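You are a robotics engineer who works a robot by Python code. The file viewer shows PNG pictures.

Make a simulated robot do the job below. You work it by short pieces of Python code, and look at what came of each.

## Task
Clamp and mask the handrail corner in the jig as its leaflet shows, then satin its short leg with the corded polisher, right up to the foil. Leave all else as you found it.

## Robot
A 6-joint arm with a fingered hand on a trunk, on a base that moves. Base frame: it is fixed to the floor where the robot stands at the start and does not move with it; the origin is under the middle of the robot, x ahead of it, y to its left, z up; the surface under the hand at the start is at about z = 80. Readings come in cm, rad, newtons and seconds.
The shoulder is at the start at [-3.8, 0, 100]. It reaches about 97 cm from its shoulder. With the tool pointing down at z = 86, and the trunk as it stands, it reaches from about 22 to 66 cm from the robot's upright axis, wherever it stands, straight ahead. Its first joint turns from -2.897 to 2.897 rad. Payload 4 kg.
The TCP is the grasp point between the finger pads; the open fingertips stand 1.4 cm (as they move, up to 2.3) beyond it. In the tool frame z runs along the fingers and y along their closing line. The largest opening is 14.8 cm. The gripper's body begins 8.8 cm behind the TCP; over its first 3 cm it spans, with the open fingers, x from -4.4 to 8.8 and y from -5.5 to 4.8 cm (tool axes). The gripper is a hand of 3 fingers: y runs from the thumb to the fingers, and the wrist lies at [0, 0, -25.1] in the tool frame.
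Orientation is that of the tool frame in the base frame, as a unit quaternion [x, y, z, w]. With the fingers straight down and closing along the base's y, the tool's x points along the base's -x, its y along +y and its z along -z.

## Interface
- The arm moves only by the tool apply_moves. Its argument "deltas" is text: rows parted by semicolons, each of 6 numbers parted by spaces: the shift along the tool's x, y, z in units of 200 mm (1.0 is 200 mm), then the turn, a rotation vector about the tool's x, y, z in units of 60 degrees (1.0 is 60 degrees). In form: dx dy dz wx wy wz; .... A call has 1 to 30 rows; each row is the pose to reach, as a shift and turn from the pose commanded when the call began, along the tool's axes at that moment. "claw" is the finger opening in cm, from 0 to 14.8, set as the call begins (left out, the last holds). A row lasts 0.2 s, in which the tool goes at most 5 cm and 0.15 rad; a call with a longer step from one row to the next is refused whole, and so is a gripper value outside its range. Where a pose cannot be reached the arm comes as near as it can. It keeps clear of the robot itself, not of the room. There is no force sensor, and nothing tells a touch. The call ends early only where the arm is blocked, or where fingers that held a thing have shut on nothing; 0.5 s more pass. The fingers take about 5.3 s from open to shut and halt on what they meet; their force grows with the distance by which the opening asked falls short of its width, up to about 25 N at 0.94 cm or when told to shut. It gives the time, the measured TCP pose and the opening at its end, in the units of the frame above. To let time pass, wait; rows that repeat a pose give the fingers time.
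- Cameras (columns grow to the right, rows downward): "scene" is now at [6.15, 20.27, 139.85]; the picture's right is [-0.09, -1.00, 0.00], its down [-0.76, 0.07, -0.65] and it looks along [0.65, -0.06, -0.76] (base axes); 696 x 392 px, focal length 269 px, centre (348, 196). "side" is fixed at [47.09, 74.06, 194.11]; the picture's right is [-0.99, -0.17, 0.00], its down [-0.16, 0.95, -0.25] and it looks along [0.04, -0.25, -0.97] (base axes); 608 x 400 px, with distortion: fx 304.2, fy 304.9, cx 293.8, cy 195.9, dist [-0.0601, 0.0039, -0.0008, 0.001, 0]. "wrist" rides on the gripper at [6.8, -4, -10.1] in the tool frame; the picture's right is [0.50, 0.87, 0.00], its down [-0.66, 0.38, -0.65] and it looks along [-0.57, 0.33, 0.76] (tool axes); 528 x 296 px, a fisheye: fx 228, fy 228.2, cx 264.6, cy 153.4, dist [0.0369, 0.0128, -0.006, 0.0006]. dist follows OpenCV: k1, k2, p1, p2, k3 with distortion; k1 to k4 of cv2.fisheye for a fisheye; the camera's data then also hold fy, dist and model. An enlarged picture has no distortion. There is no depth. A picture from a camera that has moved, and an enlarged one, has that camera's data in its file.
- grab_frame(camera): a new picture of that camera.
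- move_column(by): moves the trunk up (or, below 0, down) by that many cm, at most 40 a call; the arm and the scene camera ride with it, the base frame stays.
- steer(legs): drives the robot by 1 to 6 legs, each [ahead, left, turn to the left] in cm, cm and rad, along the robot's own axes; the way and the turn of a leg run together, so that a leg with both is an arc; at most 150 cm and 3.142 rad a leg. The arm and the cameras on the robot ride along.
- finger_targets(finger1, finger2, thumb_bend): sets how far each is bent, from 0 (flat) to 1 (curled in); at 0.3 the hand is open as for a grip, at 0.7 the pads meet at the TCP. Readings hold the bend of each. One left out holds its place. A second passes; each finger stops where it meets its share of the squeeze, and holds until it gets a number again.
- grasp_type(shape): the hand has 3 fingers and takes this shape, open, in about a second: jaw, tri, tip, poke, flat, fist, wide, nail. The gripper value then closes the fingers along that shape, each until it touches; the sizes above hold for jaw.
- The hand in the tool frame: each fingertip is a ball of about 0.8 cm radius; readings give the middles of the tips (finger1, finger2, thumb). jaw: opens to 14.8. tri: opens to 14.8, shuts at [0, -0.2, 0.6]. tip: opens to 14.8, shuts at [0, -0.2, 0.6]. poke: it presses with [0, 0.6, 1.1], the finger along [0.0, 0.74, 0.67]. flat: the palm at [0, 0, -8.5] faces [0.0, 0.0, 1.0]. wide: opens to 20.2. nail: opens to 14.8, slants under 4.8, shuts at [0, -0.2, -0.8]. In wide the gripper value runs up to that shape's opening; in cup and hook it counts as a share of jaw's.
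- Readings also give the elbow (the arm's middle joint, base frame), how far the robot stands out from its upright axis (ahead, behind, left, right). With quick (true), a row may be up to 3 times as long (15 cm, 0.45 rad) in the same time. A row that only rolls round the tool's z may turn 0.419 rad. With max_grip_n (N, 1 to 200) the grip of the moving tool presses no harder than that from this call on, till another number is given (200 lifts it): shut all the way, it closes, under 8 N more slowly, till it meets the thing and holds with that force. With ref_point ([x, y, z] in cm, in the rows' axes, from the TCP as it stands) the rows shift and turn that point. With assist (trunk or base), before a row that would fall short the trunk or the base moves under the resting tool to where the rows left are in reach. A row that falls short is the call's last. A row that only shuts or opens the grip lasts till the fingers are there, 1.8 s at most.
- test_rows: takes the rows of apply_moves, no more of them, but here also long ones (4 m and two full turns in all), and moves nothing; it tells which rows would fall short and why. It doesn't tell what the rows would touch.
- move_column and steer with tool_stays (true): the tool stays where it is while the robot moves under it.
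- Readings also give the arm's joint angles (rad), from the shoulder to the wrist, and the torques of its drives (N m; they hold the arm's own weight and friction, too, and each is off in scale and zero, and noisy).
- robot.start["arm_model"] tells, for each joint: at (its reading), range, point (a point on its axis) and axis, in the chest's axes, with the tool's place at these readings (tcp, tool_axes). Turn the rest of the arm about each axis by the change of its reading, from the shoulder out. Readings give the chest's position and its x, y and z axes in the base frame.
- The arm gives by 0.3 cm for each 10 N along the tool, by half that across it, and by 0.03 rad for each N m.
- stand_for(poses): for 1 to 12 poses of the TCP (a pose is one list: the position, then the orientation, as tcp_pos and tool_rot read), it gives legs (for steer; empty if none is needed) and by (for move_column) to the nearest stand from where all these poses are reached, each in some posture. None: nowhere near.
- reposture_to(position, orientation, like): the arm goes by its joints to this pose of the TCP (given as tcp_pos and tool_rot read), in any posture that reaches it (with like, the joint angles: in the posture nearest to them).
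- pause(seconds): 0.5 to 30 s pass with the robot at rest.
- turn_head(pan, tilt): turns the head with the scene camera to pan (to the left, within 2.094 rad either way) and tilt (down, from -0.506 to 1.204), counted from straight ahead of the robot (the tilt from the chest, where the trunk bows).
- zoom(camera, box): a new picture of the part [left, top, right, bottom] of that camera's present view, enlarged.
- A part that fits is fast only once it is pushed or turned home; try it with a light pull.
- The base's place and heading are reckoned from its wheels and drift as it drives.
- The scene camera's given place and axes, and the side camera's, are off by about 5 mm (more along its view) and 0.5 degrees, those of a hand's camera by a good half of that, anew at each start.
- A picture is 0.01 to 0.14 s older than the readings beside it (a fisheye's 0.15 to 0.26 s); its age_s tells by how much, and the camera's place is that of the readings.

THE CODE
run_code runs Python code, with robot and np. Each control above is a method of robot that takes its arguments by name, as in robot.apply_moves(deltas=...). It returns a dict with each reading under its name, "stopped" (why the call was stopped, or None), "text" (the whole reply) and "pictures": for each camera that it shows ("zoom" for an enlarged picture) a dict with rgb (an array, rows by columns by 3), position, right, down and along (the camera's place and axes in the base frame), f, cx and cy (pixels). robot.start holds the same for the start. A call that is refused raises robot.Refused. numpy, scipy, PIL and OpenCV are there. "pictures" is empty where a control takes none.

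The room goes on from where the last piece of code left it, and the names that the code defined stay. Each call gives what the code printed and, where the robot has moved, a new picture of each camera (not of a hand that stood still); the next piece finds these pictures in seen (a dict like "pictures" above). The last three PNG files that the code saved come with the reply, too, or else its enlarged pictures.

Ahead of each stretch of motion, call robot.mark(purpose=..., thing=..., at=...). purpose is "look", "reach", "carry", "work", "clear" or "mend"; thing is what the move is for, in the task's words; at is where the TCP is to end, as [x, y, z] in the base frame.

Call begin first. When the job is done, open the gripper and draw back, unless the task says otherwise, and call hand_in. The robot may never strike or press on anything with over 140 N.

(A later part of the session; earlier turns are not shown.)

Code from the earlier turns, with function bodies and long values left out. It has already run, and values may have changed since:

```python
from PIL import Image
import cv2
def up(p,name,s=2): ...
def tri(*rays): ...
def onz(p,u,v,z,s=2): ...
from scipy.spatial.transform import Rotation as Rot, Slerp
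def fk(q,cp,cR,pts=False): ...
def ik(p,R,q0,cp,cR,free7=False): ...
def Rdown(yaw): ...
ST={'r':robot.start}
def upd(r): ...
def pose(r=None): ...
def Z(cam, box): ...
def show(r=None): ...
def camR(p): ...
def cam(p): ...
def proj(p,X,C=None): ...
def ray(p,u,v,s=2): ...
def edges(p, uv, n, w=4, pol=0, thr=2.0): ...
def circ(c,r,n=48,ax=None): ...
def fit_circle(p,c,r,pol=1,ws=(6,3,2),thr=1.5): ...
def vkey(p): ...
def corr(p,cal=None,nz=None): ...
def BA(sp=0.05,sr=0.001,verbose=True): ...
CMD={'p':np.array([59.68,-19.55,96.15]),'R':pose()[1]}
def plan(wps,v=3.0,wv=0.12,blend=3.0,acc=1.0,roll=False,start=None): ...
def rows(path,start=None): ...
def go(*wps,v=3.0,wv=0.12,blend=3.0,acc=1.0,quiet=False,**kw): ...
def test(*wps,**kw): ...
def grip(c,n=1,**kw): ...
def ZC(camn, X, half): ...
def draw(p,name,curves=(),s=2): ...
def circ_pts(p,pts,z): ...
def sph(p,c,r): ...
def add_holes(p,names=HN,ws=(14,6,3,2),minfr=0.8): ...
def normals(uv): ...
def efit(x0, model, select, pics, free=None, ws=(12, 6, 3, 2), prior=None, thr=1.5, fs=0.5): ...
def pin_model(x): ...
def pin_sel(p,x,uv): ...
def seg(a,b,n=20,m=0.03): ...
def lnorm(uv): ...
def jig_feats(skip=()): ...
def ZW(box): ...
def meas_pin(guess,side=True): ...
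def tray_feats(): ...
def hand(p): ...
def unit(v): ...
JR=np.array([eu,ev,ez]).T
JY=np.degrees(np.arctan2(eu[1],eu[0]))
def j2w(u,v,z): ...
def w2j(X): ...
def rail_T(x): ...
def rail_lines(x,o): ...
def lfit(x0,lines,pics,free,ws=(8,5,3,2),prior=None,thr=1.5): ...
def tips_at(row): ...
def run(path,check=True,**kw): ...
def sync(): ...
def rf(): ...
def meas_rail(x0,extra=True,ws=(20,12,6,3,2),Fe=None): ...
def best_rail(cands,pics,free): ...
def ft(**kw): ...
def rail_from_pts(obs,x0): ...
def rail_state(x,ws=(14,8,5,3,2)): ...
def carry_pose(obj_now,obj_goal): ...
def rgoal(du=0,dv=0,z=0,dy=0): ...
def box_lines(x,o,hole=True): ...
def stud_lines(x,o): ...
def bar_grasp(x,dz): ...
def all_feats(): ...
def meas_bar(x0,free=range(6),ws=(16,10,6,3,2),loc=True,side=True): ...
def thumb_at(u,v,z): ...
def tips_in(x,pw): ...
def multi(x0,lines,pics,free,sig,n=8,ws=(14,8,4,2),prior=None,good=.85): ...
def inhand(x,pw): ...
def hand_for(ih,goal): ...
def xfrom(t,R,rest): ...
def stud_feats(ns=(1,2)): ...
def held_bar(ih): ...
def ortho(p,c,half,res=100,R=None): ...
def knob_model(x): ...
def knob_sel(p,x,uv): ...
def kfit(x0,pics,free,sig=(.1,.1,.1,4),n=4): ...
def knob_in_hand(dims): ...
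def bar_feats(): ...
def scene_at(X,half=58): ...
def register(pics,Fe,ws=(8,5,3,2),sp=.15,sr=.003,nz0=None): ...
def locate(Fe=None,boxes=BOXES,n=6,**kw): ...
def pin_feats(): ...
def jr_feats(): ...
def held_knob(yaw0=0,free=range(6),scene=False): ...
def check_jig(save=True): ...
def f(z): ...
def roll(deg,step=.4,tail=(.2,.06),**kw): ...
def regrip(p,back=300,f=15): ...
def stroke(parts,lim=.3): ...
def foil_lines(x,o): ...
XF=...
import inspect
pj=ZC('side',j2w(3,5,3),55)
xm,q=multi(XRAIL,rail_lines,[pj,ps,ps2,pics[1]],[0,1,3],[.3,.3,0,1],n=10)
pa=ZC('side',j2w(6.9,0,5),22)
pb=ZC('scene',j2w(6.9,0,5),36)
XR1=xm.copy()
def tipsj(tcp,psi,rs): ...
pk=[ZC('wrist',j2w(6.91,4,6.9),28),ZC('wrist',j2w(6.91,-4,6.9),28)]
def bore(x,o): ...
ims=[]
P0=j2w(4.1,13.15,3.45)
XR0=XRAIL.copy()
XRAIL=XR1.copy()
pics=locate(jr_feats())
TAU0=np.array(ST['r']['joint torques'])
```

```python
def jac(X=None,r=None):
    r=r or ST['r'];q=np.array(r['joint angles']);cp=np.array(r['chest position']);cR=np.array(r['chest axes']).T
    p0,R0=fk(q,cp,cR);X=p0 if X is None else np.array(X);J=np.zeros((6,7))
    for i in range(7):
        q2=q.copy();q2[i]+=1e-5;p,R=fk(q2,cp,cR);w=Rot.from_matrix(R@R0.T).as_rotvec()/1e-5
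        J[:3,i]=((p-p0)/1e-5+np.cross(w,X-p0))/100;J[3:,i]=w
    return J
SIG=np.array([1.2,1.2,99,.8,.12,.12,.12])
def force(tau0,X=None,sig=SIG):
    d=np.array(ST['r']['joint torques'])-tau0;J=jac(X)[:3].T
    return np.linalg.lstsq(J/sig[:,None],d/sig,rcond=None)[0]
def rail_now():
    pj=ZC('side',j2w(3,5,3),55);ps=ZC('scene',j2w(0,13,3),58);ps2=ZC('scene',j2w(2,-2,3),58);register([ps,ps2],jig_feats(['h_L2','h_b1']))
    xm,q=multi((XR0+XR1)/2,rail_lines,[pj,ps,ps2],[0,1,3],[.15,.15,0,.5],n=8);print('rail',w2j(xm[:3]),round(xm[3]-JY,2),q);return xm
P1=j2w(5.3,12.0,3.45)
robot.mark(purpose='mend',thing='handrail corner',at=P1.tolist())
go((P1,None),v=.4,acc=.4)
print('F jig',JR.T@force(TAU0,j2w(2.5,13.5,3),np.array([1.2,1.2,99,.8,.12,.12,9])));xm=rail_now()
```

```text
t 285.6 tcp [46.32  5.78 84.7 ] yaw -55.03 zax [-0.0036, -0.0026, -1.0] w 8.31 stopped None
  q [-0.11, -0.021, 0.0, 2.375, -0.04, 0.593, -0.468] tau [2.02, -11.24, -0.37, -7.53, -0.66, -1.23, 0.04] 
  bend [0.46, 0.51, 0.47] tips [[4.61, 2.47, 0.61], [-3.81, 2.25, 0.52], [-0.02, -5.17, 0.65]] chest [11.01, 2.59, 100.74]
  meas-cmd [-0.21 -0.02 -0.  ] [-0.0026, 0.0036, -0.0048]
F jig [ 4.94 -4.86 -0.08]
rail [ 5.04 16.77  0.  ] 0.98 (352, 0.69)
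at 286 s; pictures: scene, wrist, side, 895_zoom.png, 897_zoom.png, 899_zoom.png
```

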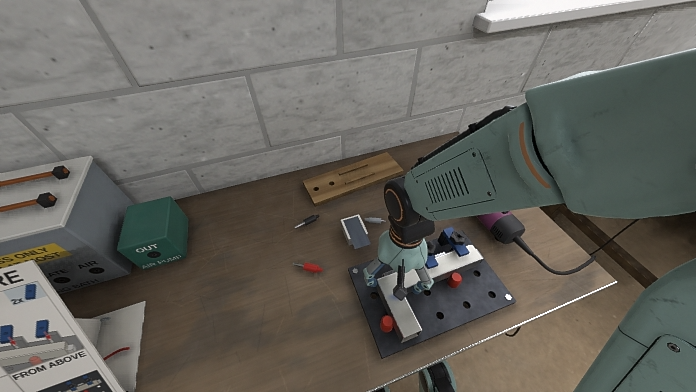

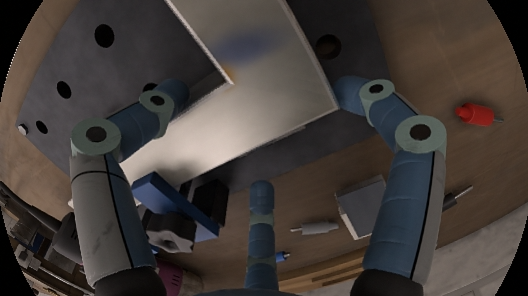

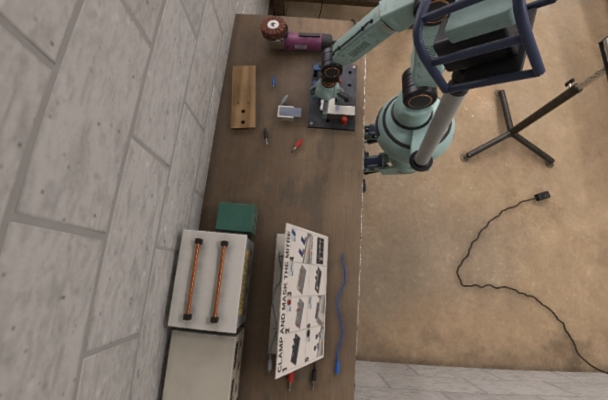

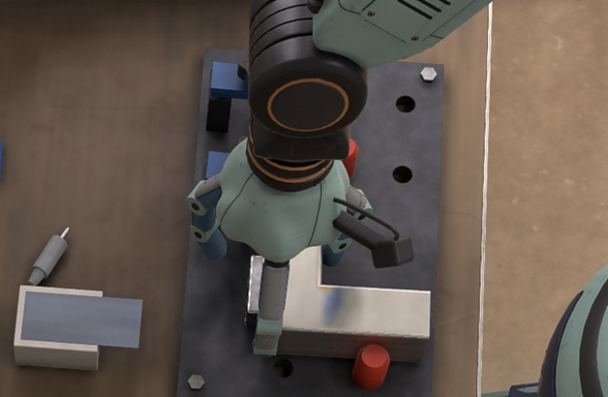

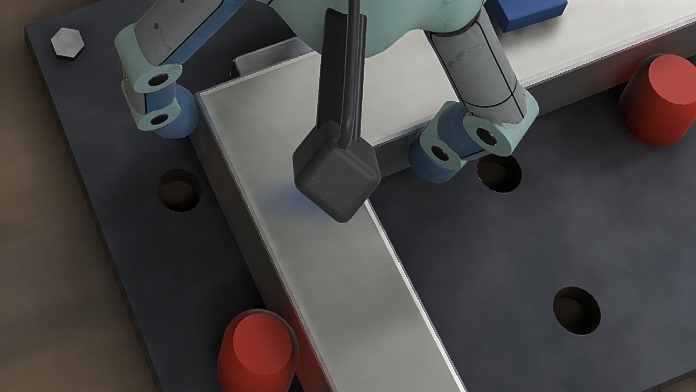

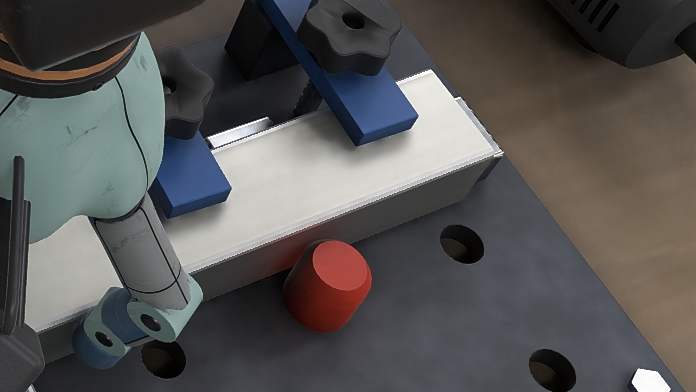

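```python
P2=j2w(6.15,11.2,3.45)
robot.mark(purpose='mend',thing='handrail corner',at=P2.tolist())
go((P2,None),v=.3,acc=.4)
print('F jig',JR.T@force(TAU0,j2w(2.5,13.5,3),np.array([1.2,1.2,99,.8,.12,.12,9])));xm=rail_now()
draw(ZC('side',j2w(3,10,3),30),'a.png')
```

```text
t 287.1 tcp [46.94  5.14 84.71] yaw -56.20 zax [-0.0089, 0.0002, -1.0] w 8.02 stopped None
  q [-0.082, -0.007, 0.0, 2.354, -0.028, 0.607, -0.485] tau [2.81, -12.45, -0.71, -11.22, -1.1, -2.69, -0.65] 
  bend [0.52, 0.53, 0.45] tips [[3.49, 2.19, 0.47], [-3.39, 1.98, 0.5], [0.06, -5.6, 0.67]] chest [10.93, 2.62, 100.74]
  meas-cmd [-0.51  0.06  0.01] [0.0001, 0.0089, -0.0254]
F jig [10.77 -8.22  1.84]
rail [ 5.03 16.77  0.  ] 0.98 (370, 0.71)
at 287 s; pictures: scene, wrist, side, a.png
```

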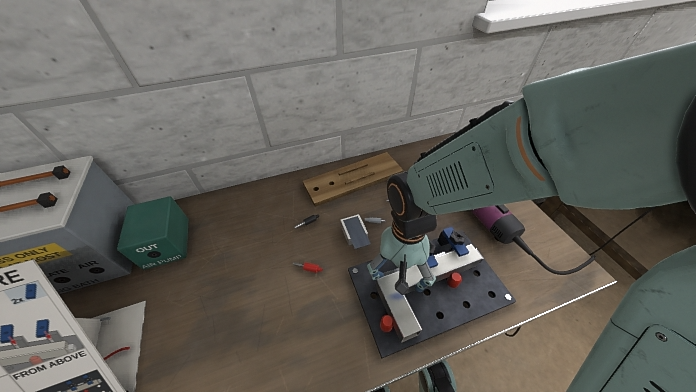

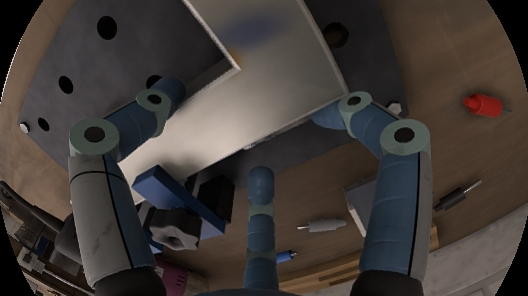

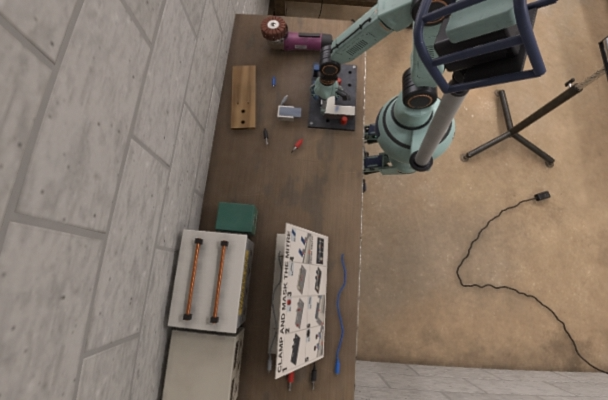

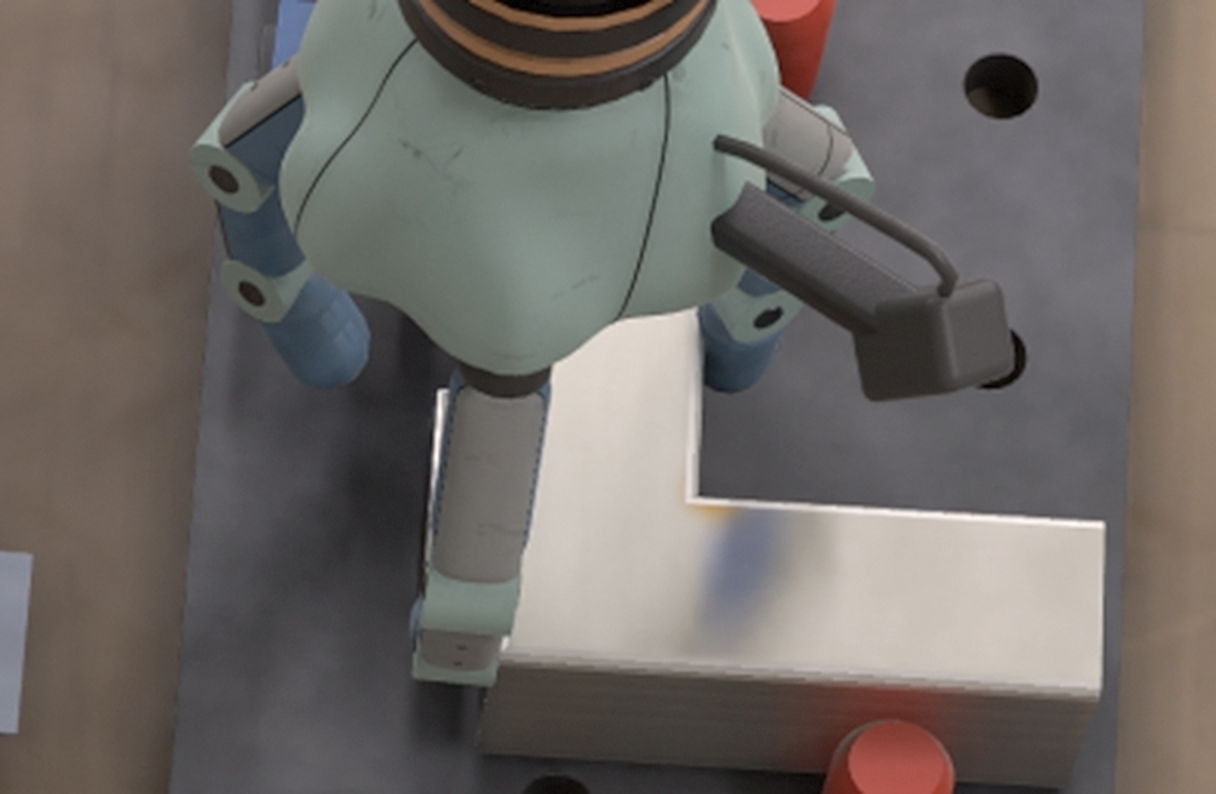

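```python
s0=ZC('scene',j2w(-4,14,3),58);d0=ZC('side',j2w(-2,12,3),30)
upd(robot.pause(seconds=4));show()
s1=ZC('scene',j2w(-4,14,3),58);d1=ZC('side',j2w(-2,12,3),30)
print('F jig',JR.T@force(TAU0,j2w(2.5,13.5,3),np.array([1.2,1.2,99,.8,.12,.12,9])));xm=rail_now()
df=lambda a,b:np.clip(128+3*(a['rgb'].astype(int)-b['rgb']),0,255).astype(np.uint8)
Image.fromarray(df(s1,s0)).save('a.png');Image.fromarray(df(d1,d0)).save('b.png')
```

```text
t 291.1 tcp [46.97  5.   84.69] yaw -55.79 zax [-0.0072, -0.0007, -1.0] w 8.28 stopped None
  q [-0.082, -0.007, 0.0, 2.354, -0.03, 0.606, -0.49] tau [1.79, -13.3, -0.53, -10.52, -0.87, -2.57, -0.49] 
  bend [0.5, 0.52, 0.45] tips [[3.78, 2.23, 0.59], [-3.56, 2.09, 0.58], [-0.01, -5.69, 0.54]] chest [10.94, 2.61, 100.74]
F jig [10.26 -6.79  2.04]
rail [ 5.04 16.77  0.  ] 0.97 (366, 0.71)
at 291 s; pictures: scene, wrist, side, a.png, b.png
```

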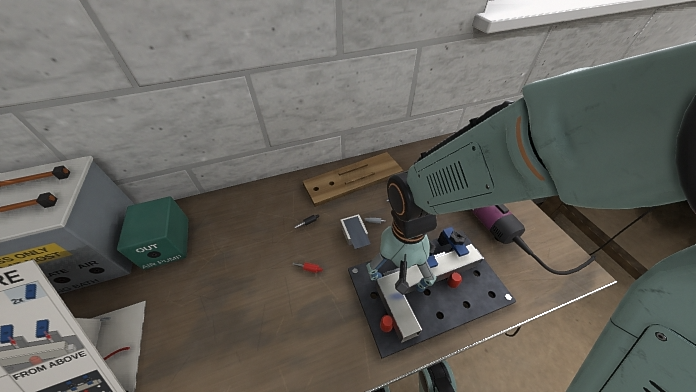

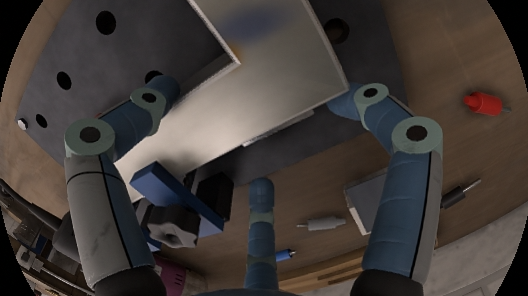

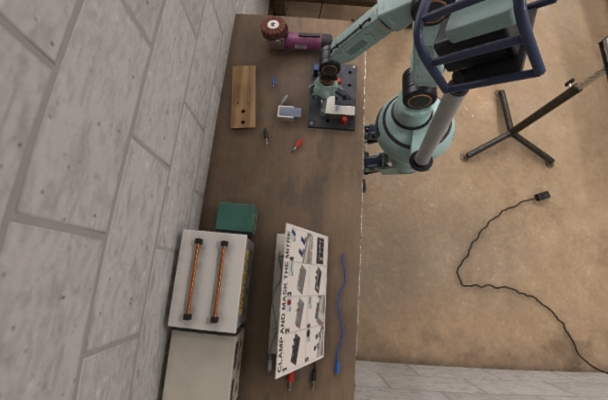

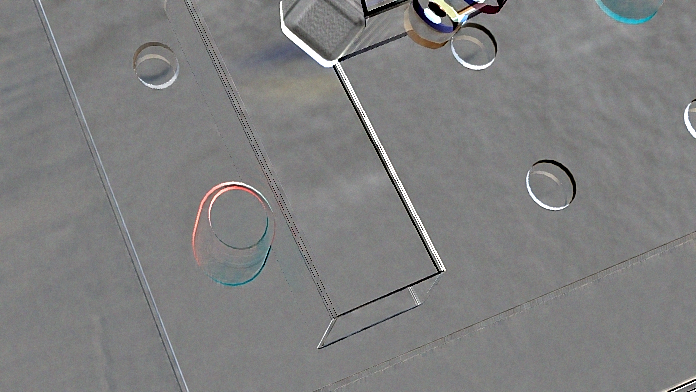

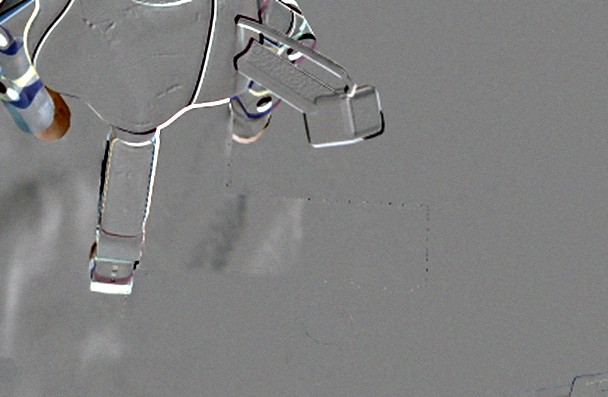

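```python
P3=j2w(7.7,11.5,3.5)
robot.mark(purpose='work',thing='handrail corner',at=P3.tolist())
go((P3,None),v=.4,acc=.4)
print('F jig',JR.T@force(TAU0,j2w(1.1,8.5,3),np.array([1.2,1.2,99,.8,.12,.12,9])));xm=rail_now()
d2=ZC('side',j2w(-2,12,3),30);Image.fromarray(df(d2,d0)).save('b.png')
```

```text
t 292.6 tcp [47.73  5.47 84.53] yaw -56.72 zax [-0.0116, -0.0005, -0.9999] w 9.1 stopped None
  q [-0.091, 0.017, 0.0, 2.321, -0.033, 0.62, -0.464] tau [-0.02, -16.71, -0.44, -18.44, -1.01, -6.45, -1.06] 
  bend [0.47, 0.48, 0.43] tips [[4.35, 2.5, 0.56], [-4.34, 2.46, 0.52], [0.02, -6.4, 0.49]] chest [10.7, 2.54, 100.74]
  meas-cmd [-1.23 -0.05 -0.22] [-0.0007, 0.0116, -0.0343]
F jig [25.9  -1.75  3.66]
rail [ 5.05 16.77  0.  ] 0.94 (389, 0.74)
at 294 s; pictures: scene, wrist, side, b.png
```

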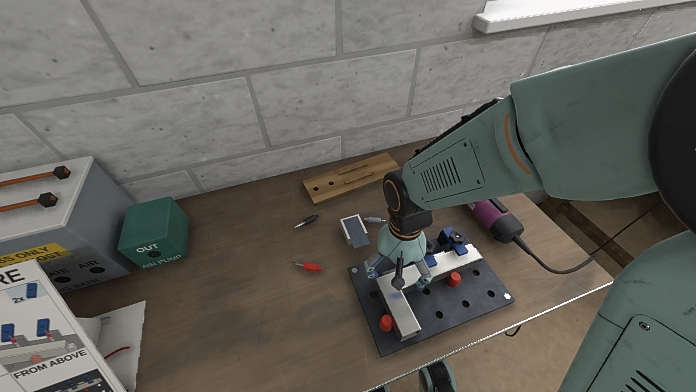

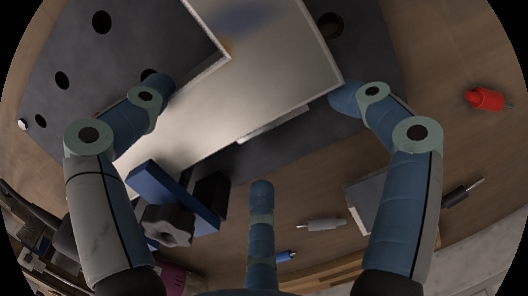

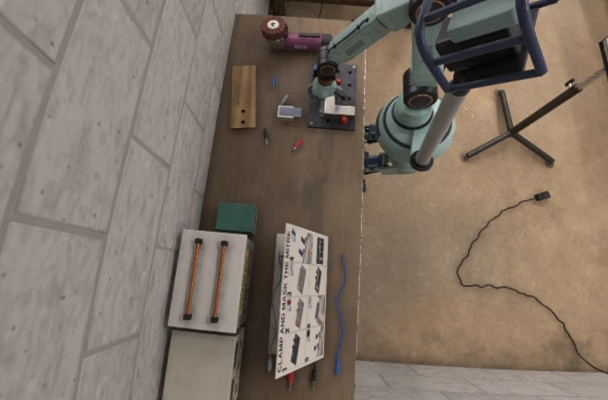

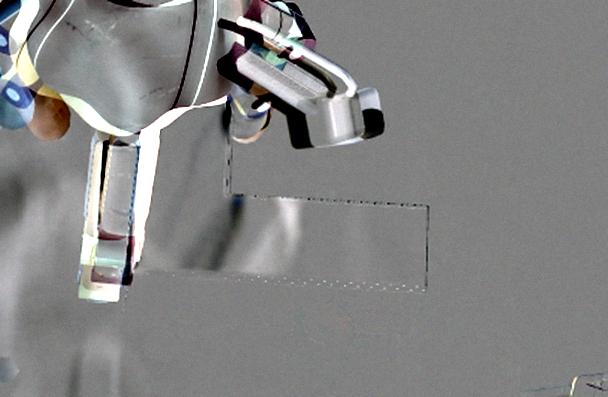

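```python
pj_load=ZC('side',j2w(3,5,3),55)
P4=j2w(5.5,13.5,8.5)
robot.mark(purpose='clear',thing='handrail corner',at=P4.tolist())
go((j2w(5.8,12.8,3.5),None),(j2w(4.4,12.9,3.6),None),(j2w(4.4,12.9,6.2),None),(P4,-60),v=1.0,blend=.8,acc=.6)
pj_after=ZC('side',j2w(3,5,3),55)
for p in (pj,pj_load,pj_after):
    x,q=lfit(XR1,rail_lines,[p],[0,1,3],ws=(3,2,2));print(np.round(w2j(x[:3]),3).tolist(),round(x[3]-JY,3),q)
up=lambda a:cv2.resize(a[230:390,230:470],None,fx=4,fy=4,interpolation=cv2.INTER_NEAREST)
Image.fromarray(np.vstack([up(df(pj_load,pj)),up(df(pj_after,pj))])).save('a.png')
```

```text
STOPPED time_s: 295.7
tcp_pos: [45.18, 6.35, 84.9]
tool_rot: [0.465, 0.885, -0.003, -0.002]
gripper_width: 7.36
shape: jaw
bend: [0.47, 0.48, 0.53]
fingertips: [[4.35, 2.5, 0.56], [-4.34, 2.46, 0.52], [-0.05, -3.78, 0.53]]
joint angles: [-0.133, -0.047, 0.0, 2.407, -0.049, 0.597, -0.433]
joint torques: [-0.95, -10.1, -0.4, -7.98, 0.06, -1.25, 0.08]
elbow: [22.99, 2.74, 136.58]
joints allow a turn about the tool's z of: [3.316, -2.443]
trunk travel left (down, up): [-15.0, 16.7]
robot x, y, heading: [17.93, 2.01, -0.001]
stands out: [34.9, 31.6, 35.0, 26.0]
chest position: [11.07, 2.4, 100.7]
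chest axes: [[0.9807, 0.0009, -0.1955], [-0.0009, 1.0, 0.0002], [0.1955, 0.0, 0.9807]]
head pan, tilt: [-0.248, 0.86]
stopped in row 5: the held thing left the tool; the commanded pose is now the measured one
sync [-0.04  0.03 -0.09] [0.0009, -0.0004, 0.0041]
Traceback (most recent call last):
  File "code105", line 4, in <module>
    go((j2w(5.8,12.8,3.5),None),(j2w(4.4,12.9,3.6),None),(j2w(4.4,12.9,6.2),None),(P4,-60),v=1.0,blend=.8,acc=.6)
    ~~^^^^^^^^^^^^^^^^^^^^^^^^^^^^^^^^^^^^^^^^^^^^^^^^^^^^^^^^^^^^^^^^^^^^^^^^^^^^^^^^^^^^^^^^^^^^^^^^^^^^^^^^^^^
  File "code18", line 42, in go
    r=run(plan(wps,v,wv,blend,acc),**kw)
  File "code36", line 14, in run
    print('STOPPED',r['text']); sync(); raise RuntimeError('stopped')
                                        ^^^^^^^^^^^^^^^^^^^^^^^^^^^^^
RuntimeError: stopped
at 296 s; pictures: scene, wrist, side, 940_zoom.png
```

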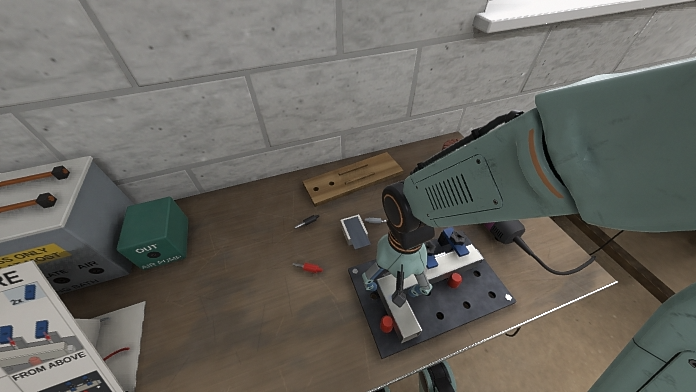

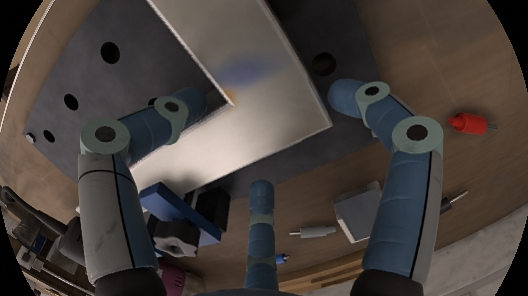

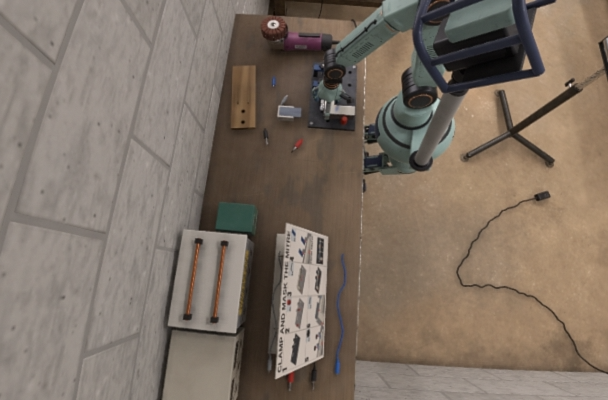

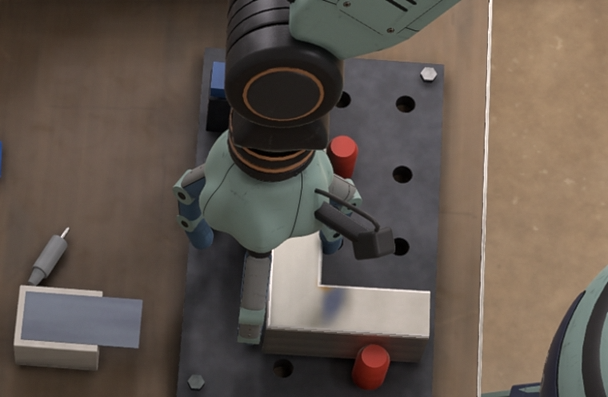

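```python
robot.mark(purpose='clear',thing='handrail corner',at=P4.tolist())
go((j2w(3.6,13.0,4.2),None),(j2w(3.6,13.0,6.2),None),(P4,-60),v=1.0,blend=.8,acc=.4,claw=9.6)
pj_after=ZC('side',j2w(3,5,3),55)
for p in (pj,pj_load,pj_after):
    x,q=lfit(XR1,rail_lines,[p],[0,1,3],ws=(3,2,2));print(np.round(w2j(x[:3]),3).tolist(),round(x[3]-JY,3),q)
up=lambda a:cv2.resize(a[230:390,230:470],None,fx=4,fy=4,interpolation=cv2.INTER_NEAREST)
Image.fromarray(np.vstack([up(df(pj_load,pj)),up(df(pj_after,pj))])).save('a.png')
```

```text
t 298.6 tcp [46.81  7.35 89.89] yaw -60.26 zax [-0.002, -0.0035, -1.0] w 9.49 stopped None
  q [-0.162, -0.122, 0.0, 2.302, -0.049, 0.77, -0.325] tau [-0.16, -8.79, -0.3, -5.75, 0.01, -0.04, 0.14] 
  bend [0.44, 0.44, 0.45] tips [[4.75, 2.75, 0.65], [-4.78, 2.77, 0.6], [-0.01, -5.65, 0.59]] chest [11.1, 2.41, 100.7]
  meas-cmd [0.22 0.04 0.14] [-0.0035, 0.002, -0.0045]
[5.033, 16.748, 0.0] 1.071 (229, 0.88)
[5.04, 16.772, 0.0] 1.056 (186, 0.72)
[5.022, 16.786, 0.0] 1.26 (160, 0.8)
at 299 s; pictures: scene, wrist, side, a.png
```

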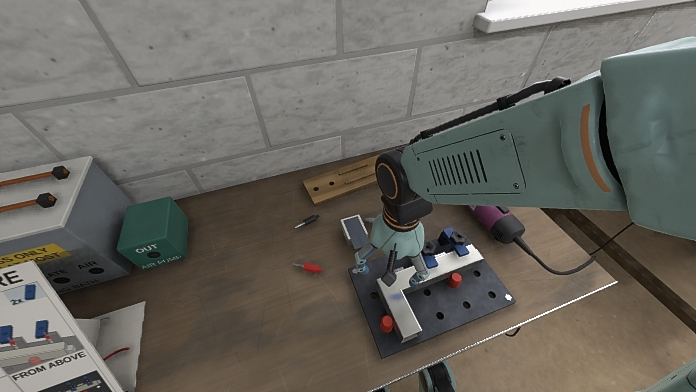

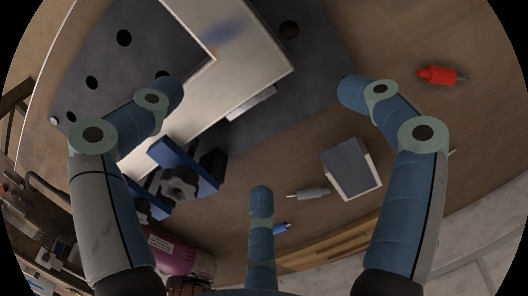

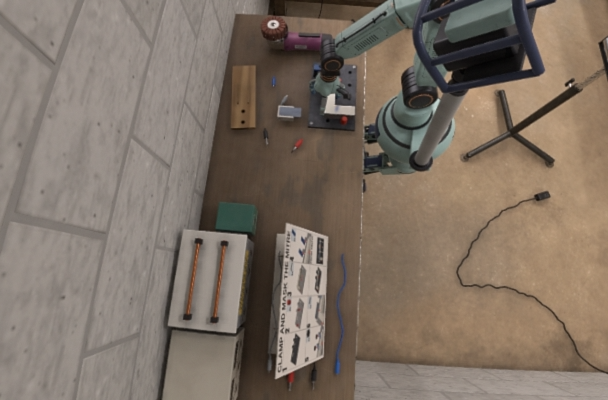

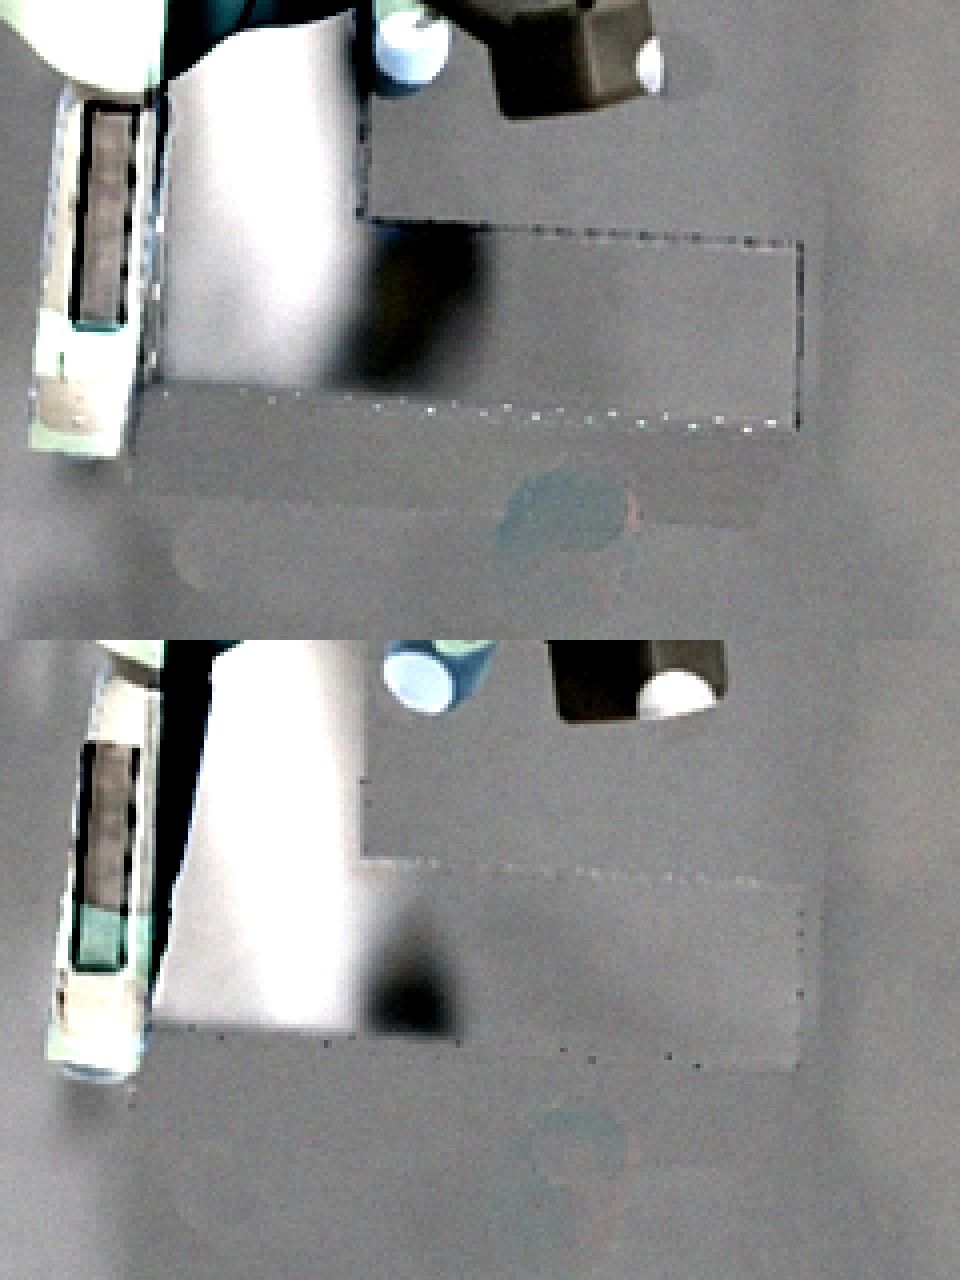

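```python
pics=locate(jr_feats());print('hand-cmd',hand(pics[0])[0]-CMD['p'])
pf=ZC('wrist',XF[:3],60);pdf=ZC('side',XF[:3],25)
xf,q=multi(XF,foil_lines,[pf,pdf],[0,1,2,3],[.1,.1,.05,1],n=4);print(xf,q,XF)
tF,RF=rail_T(xf)
GP=tF+RF@np.array([-4.5+1.22,2.05+.5,.58]);psiP=xf[3]-120
robot.mark(purpose='reach',thing='foil',at=GP.tolist())
ft(finger1=.692,thumb_bend=.692,finger2=.425)
go((GP+[-1,0.1,5],psiP),(GP+[0,0.1,2.0],psiP),v=2.5,max_grip_n=6)
pics=locate(jr_feats()+[('l',L,0) for L in foil_lines(xf,None)]);print('hand-cmd',hand(pics[0])[0]-CMD['p'])
pw=ZW([150,0,430,200]);tips_in(xf,pw);draw(pw,'a.png',foil_lines(xf,None));draw(ZC('side',GP,22),'b.png');draw(ZC('scene',GP,40),'c.png')
```

```text
locate [0.0475, -0.1106, 0.0158, 0.0003, 0.001, 0.0036] 758 0.78
hand-cmd [0.24 0.01 0.02]
[59.82 11.07 83.1   5.3   0.    0.    8.99  4.11] (304, 0.84) [59.83 11.06 83.08  5.21  0.    0.    8.99  4.11]
t 299.8 tcp [46.8   7.35 89.88] yaw -60.16 zax [-0.0037, -0.0025, -1.0] w 1.58 stopped None
  q [-0.162, -0.122, 0.0, 2.304, -0.049, 0.77, -0.325] tau [0.55, -9.19, -0.35, -6.23, 0.11, -0.01, 0.11] 
  bend [0.6, 0.42, 0.68] tips [[2.2, 1.17, 0.96], [-5.25, 3.0, 0.69], [-0.08, -1.16, 0.6]] chest [11.11, 2.41, 100.7]
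t 302.6 tcp [56.51 13.5  85.6 ] yaw -114.75 zax [-0.0034, -0.0022, -1.0] w 0.2 stopped None
  q [-0.269, 0.194, 0.0, 2.004, -0.077, 0.759, 0.752] tau [-0.75, -15.84, -0.35, -5.85, 0.01, -0.07, 0.15] 
  bend [0.69, 0.42, 0.68] tips [[0.87, 0.51, 0.6], [-5.25, 3.0, 0.69], [0.0, -1.03, 0.5]] chest [11.11, 2.41, 100.7]
  meas-cmd [ 0.19  0.1  -0.08] [-0.0022, 0.0034, -0.0008]
locate [0.0838, -0.1329, -0.1392, -0.0029, 0.002, -0.0014] 623 0.7
hand-cmd [0.1  0.05 0.01]
tips in part [[-2.3, 3.18, 1.98], [-3.2, -3.36, 1.92], [-4.07, 3.2, 2.1]]
at 303 s; pictures: scene, wrist, side, a.png, b.png, c.png
```

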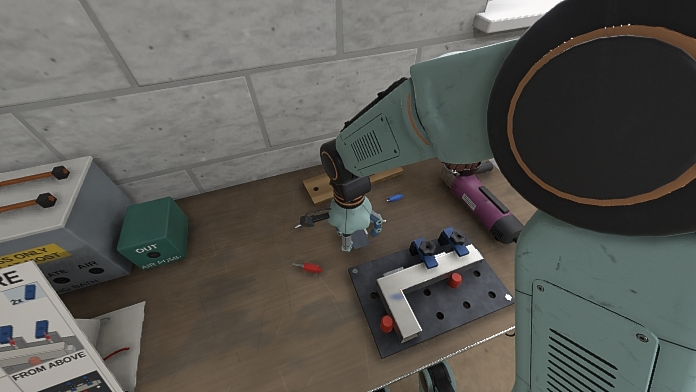

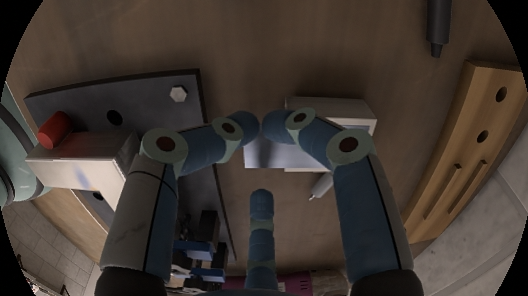

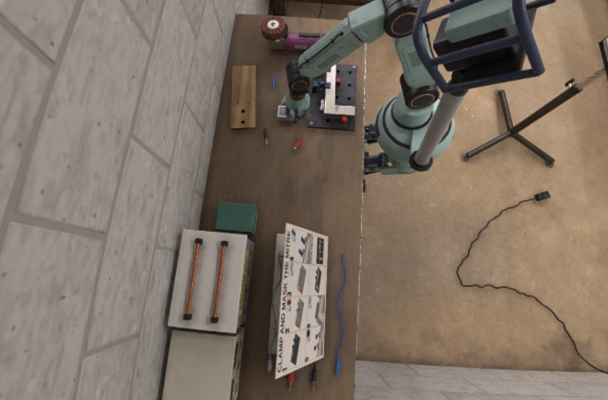

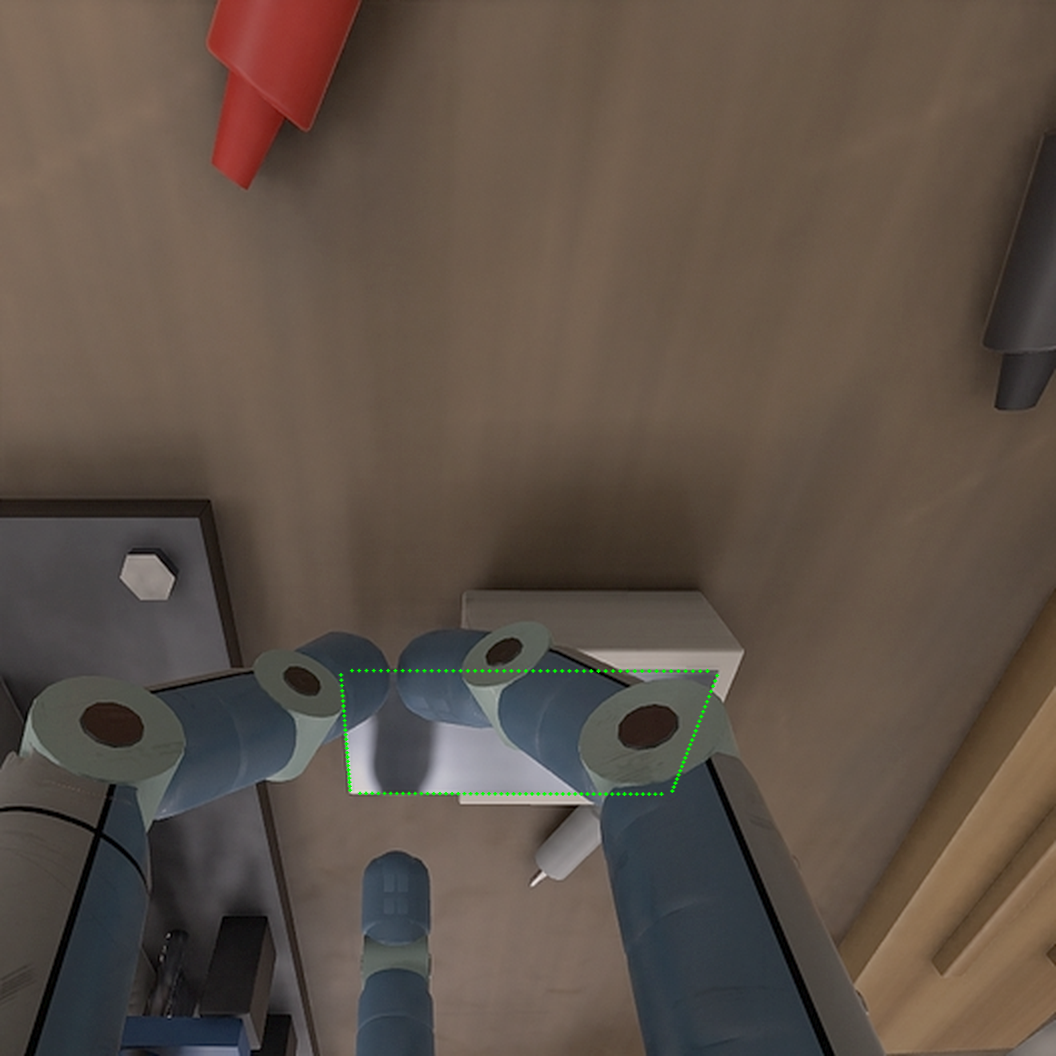

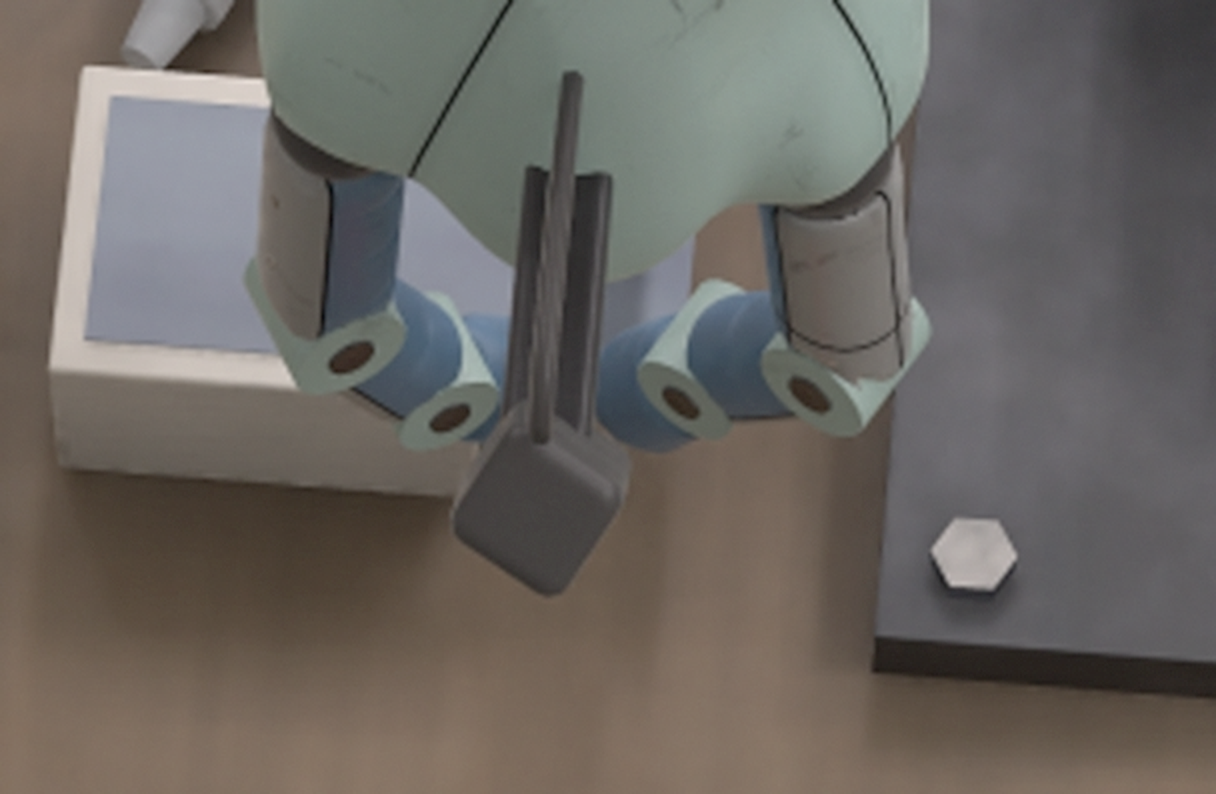

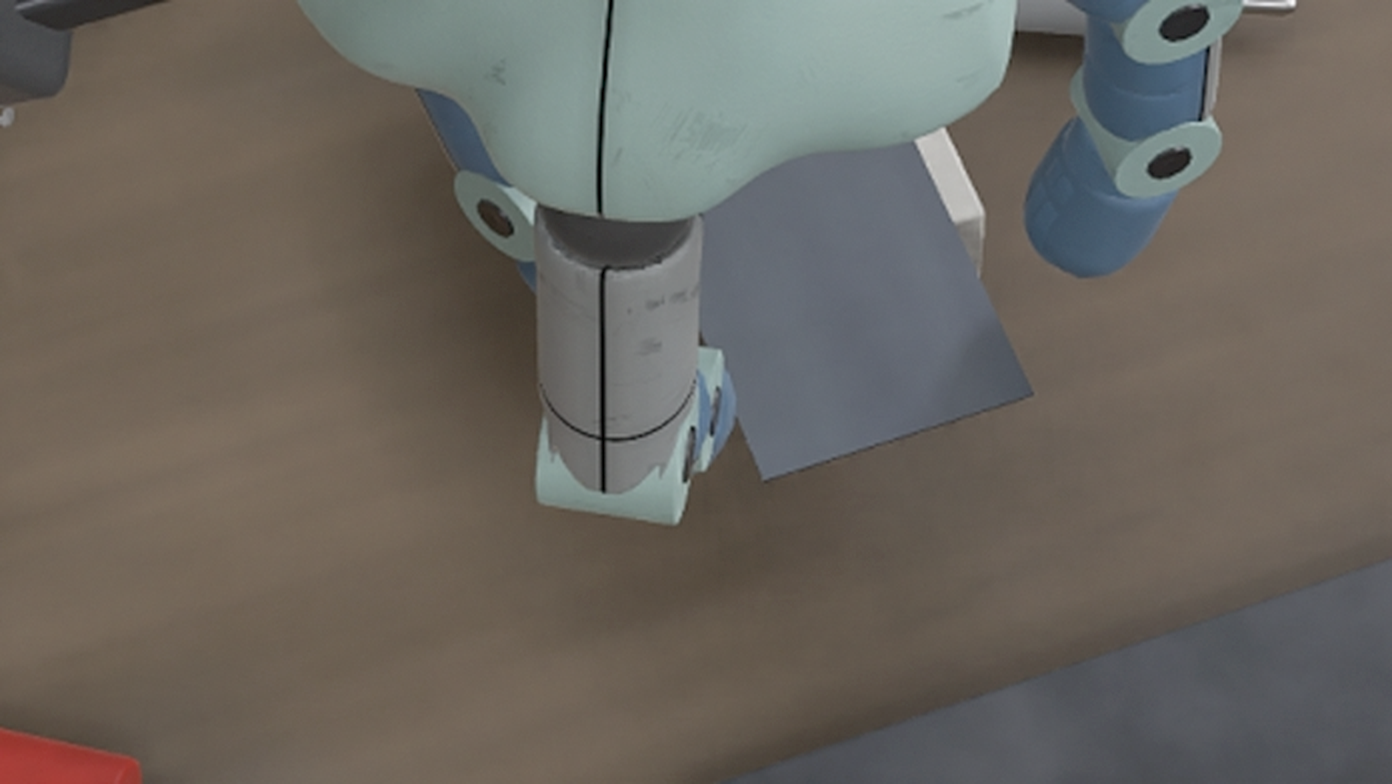

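```python
P=CMD['p']+RF@np.array([-.02,-.24,-2.02])
robot.mark(purpose='reach',thing='foil',at=P.tolist())
go((P+RF@np.array([0,.15,.3]),None),(P,None),v=.6,acc=.4,blend=.3)
pics=locate(jr_feats()+[('l',L,0) for L in foil_lines(xf,None)]);print('hand-cmd',hand(pics[0])[0]-CMD['p'])
pw=ZW([200,80,330,210]);tips_in(xf,pw);draw(pw,'a.png',foil_lines(xf,None));draw(ZC('side',GP,22),'b.png',foil_lines(xf,None));draw(ZC('scene',GP,40),'c.png')
```

```text
t 303.9 tcp [56.39 13.2  83.62] yaw -114.59 zax [-0.0044, -0.0005, -1.0] w 0.2 stopped None
  q [-0.262, 0.227, 0.0, 2.023, -0.08, 0.707, 0.749] tau [0.33, -15.55, -0.35, -5.6, 0.12, -0.08, 0.05] 
  bend [0.69, 0.42, 0.68] tips [[0.87, 0.51, 0.6], [-5.25, 3.0, 0.69], [0.0, -1.03, 0.5]] chest [11.11, 2.41, 100.7]
  meas-cmd [ 0.07  0.04 -0.04] [-0.0005, 0.0044, 0.0019]
locate [0.1444, -0.0498, 0.0363, -0.0027, 0.0019, 0.0004] 517 0.65
hand-cmd [0.11 0.15 0.11]
tips in part [[-2.3, 3.05, 0.06], [-3.19, -3.5, -0.0], [-4.07, 3.06, 0.17]]
at 304 s; pictures: scene, wrist, side, a.png, b.png, c.png
```

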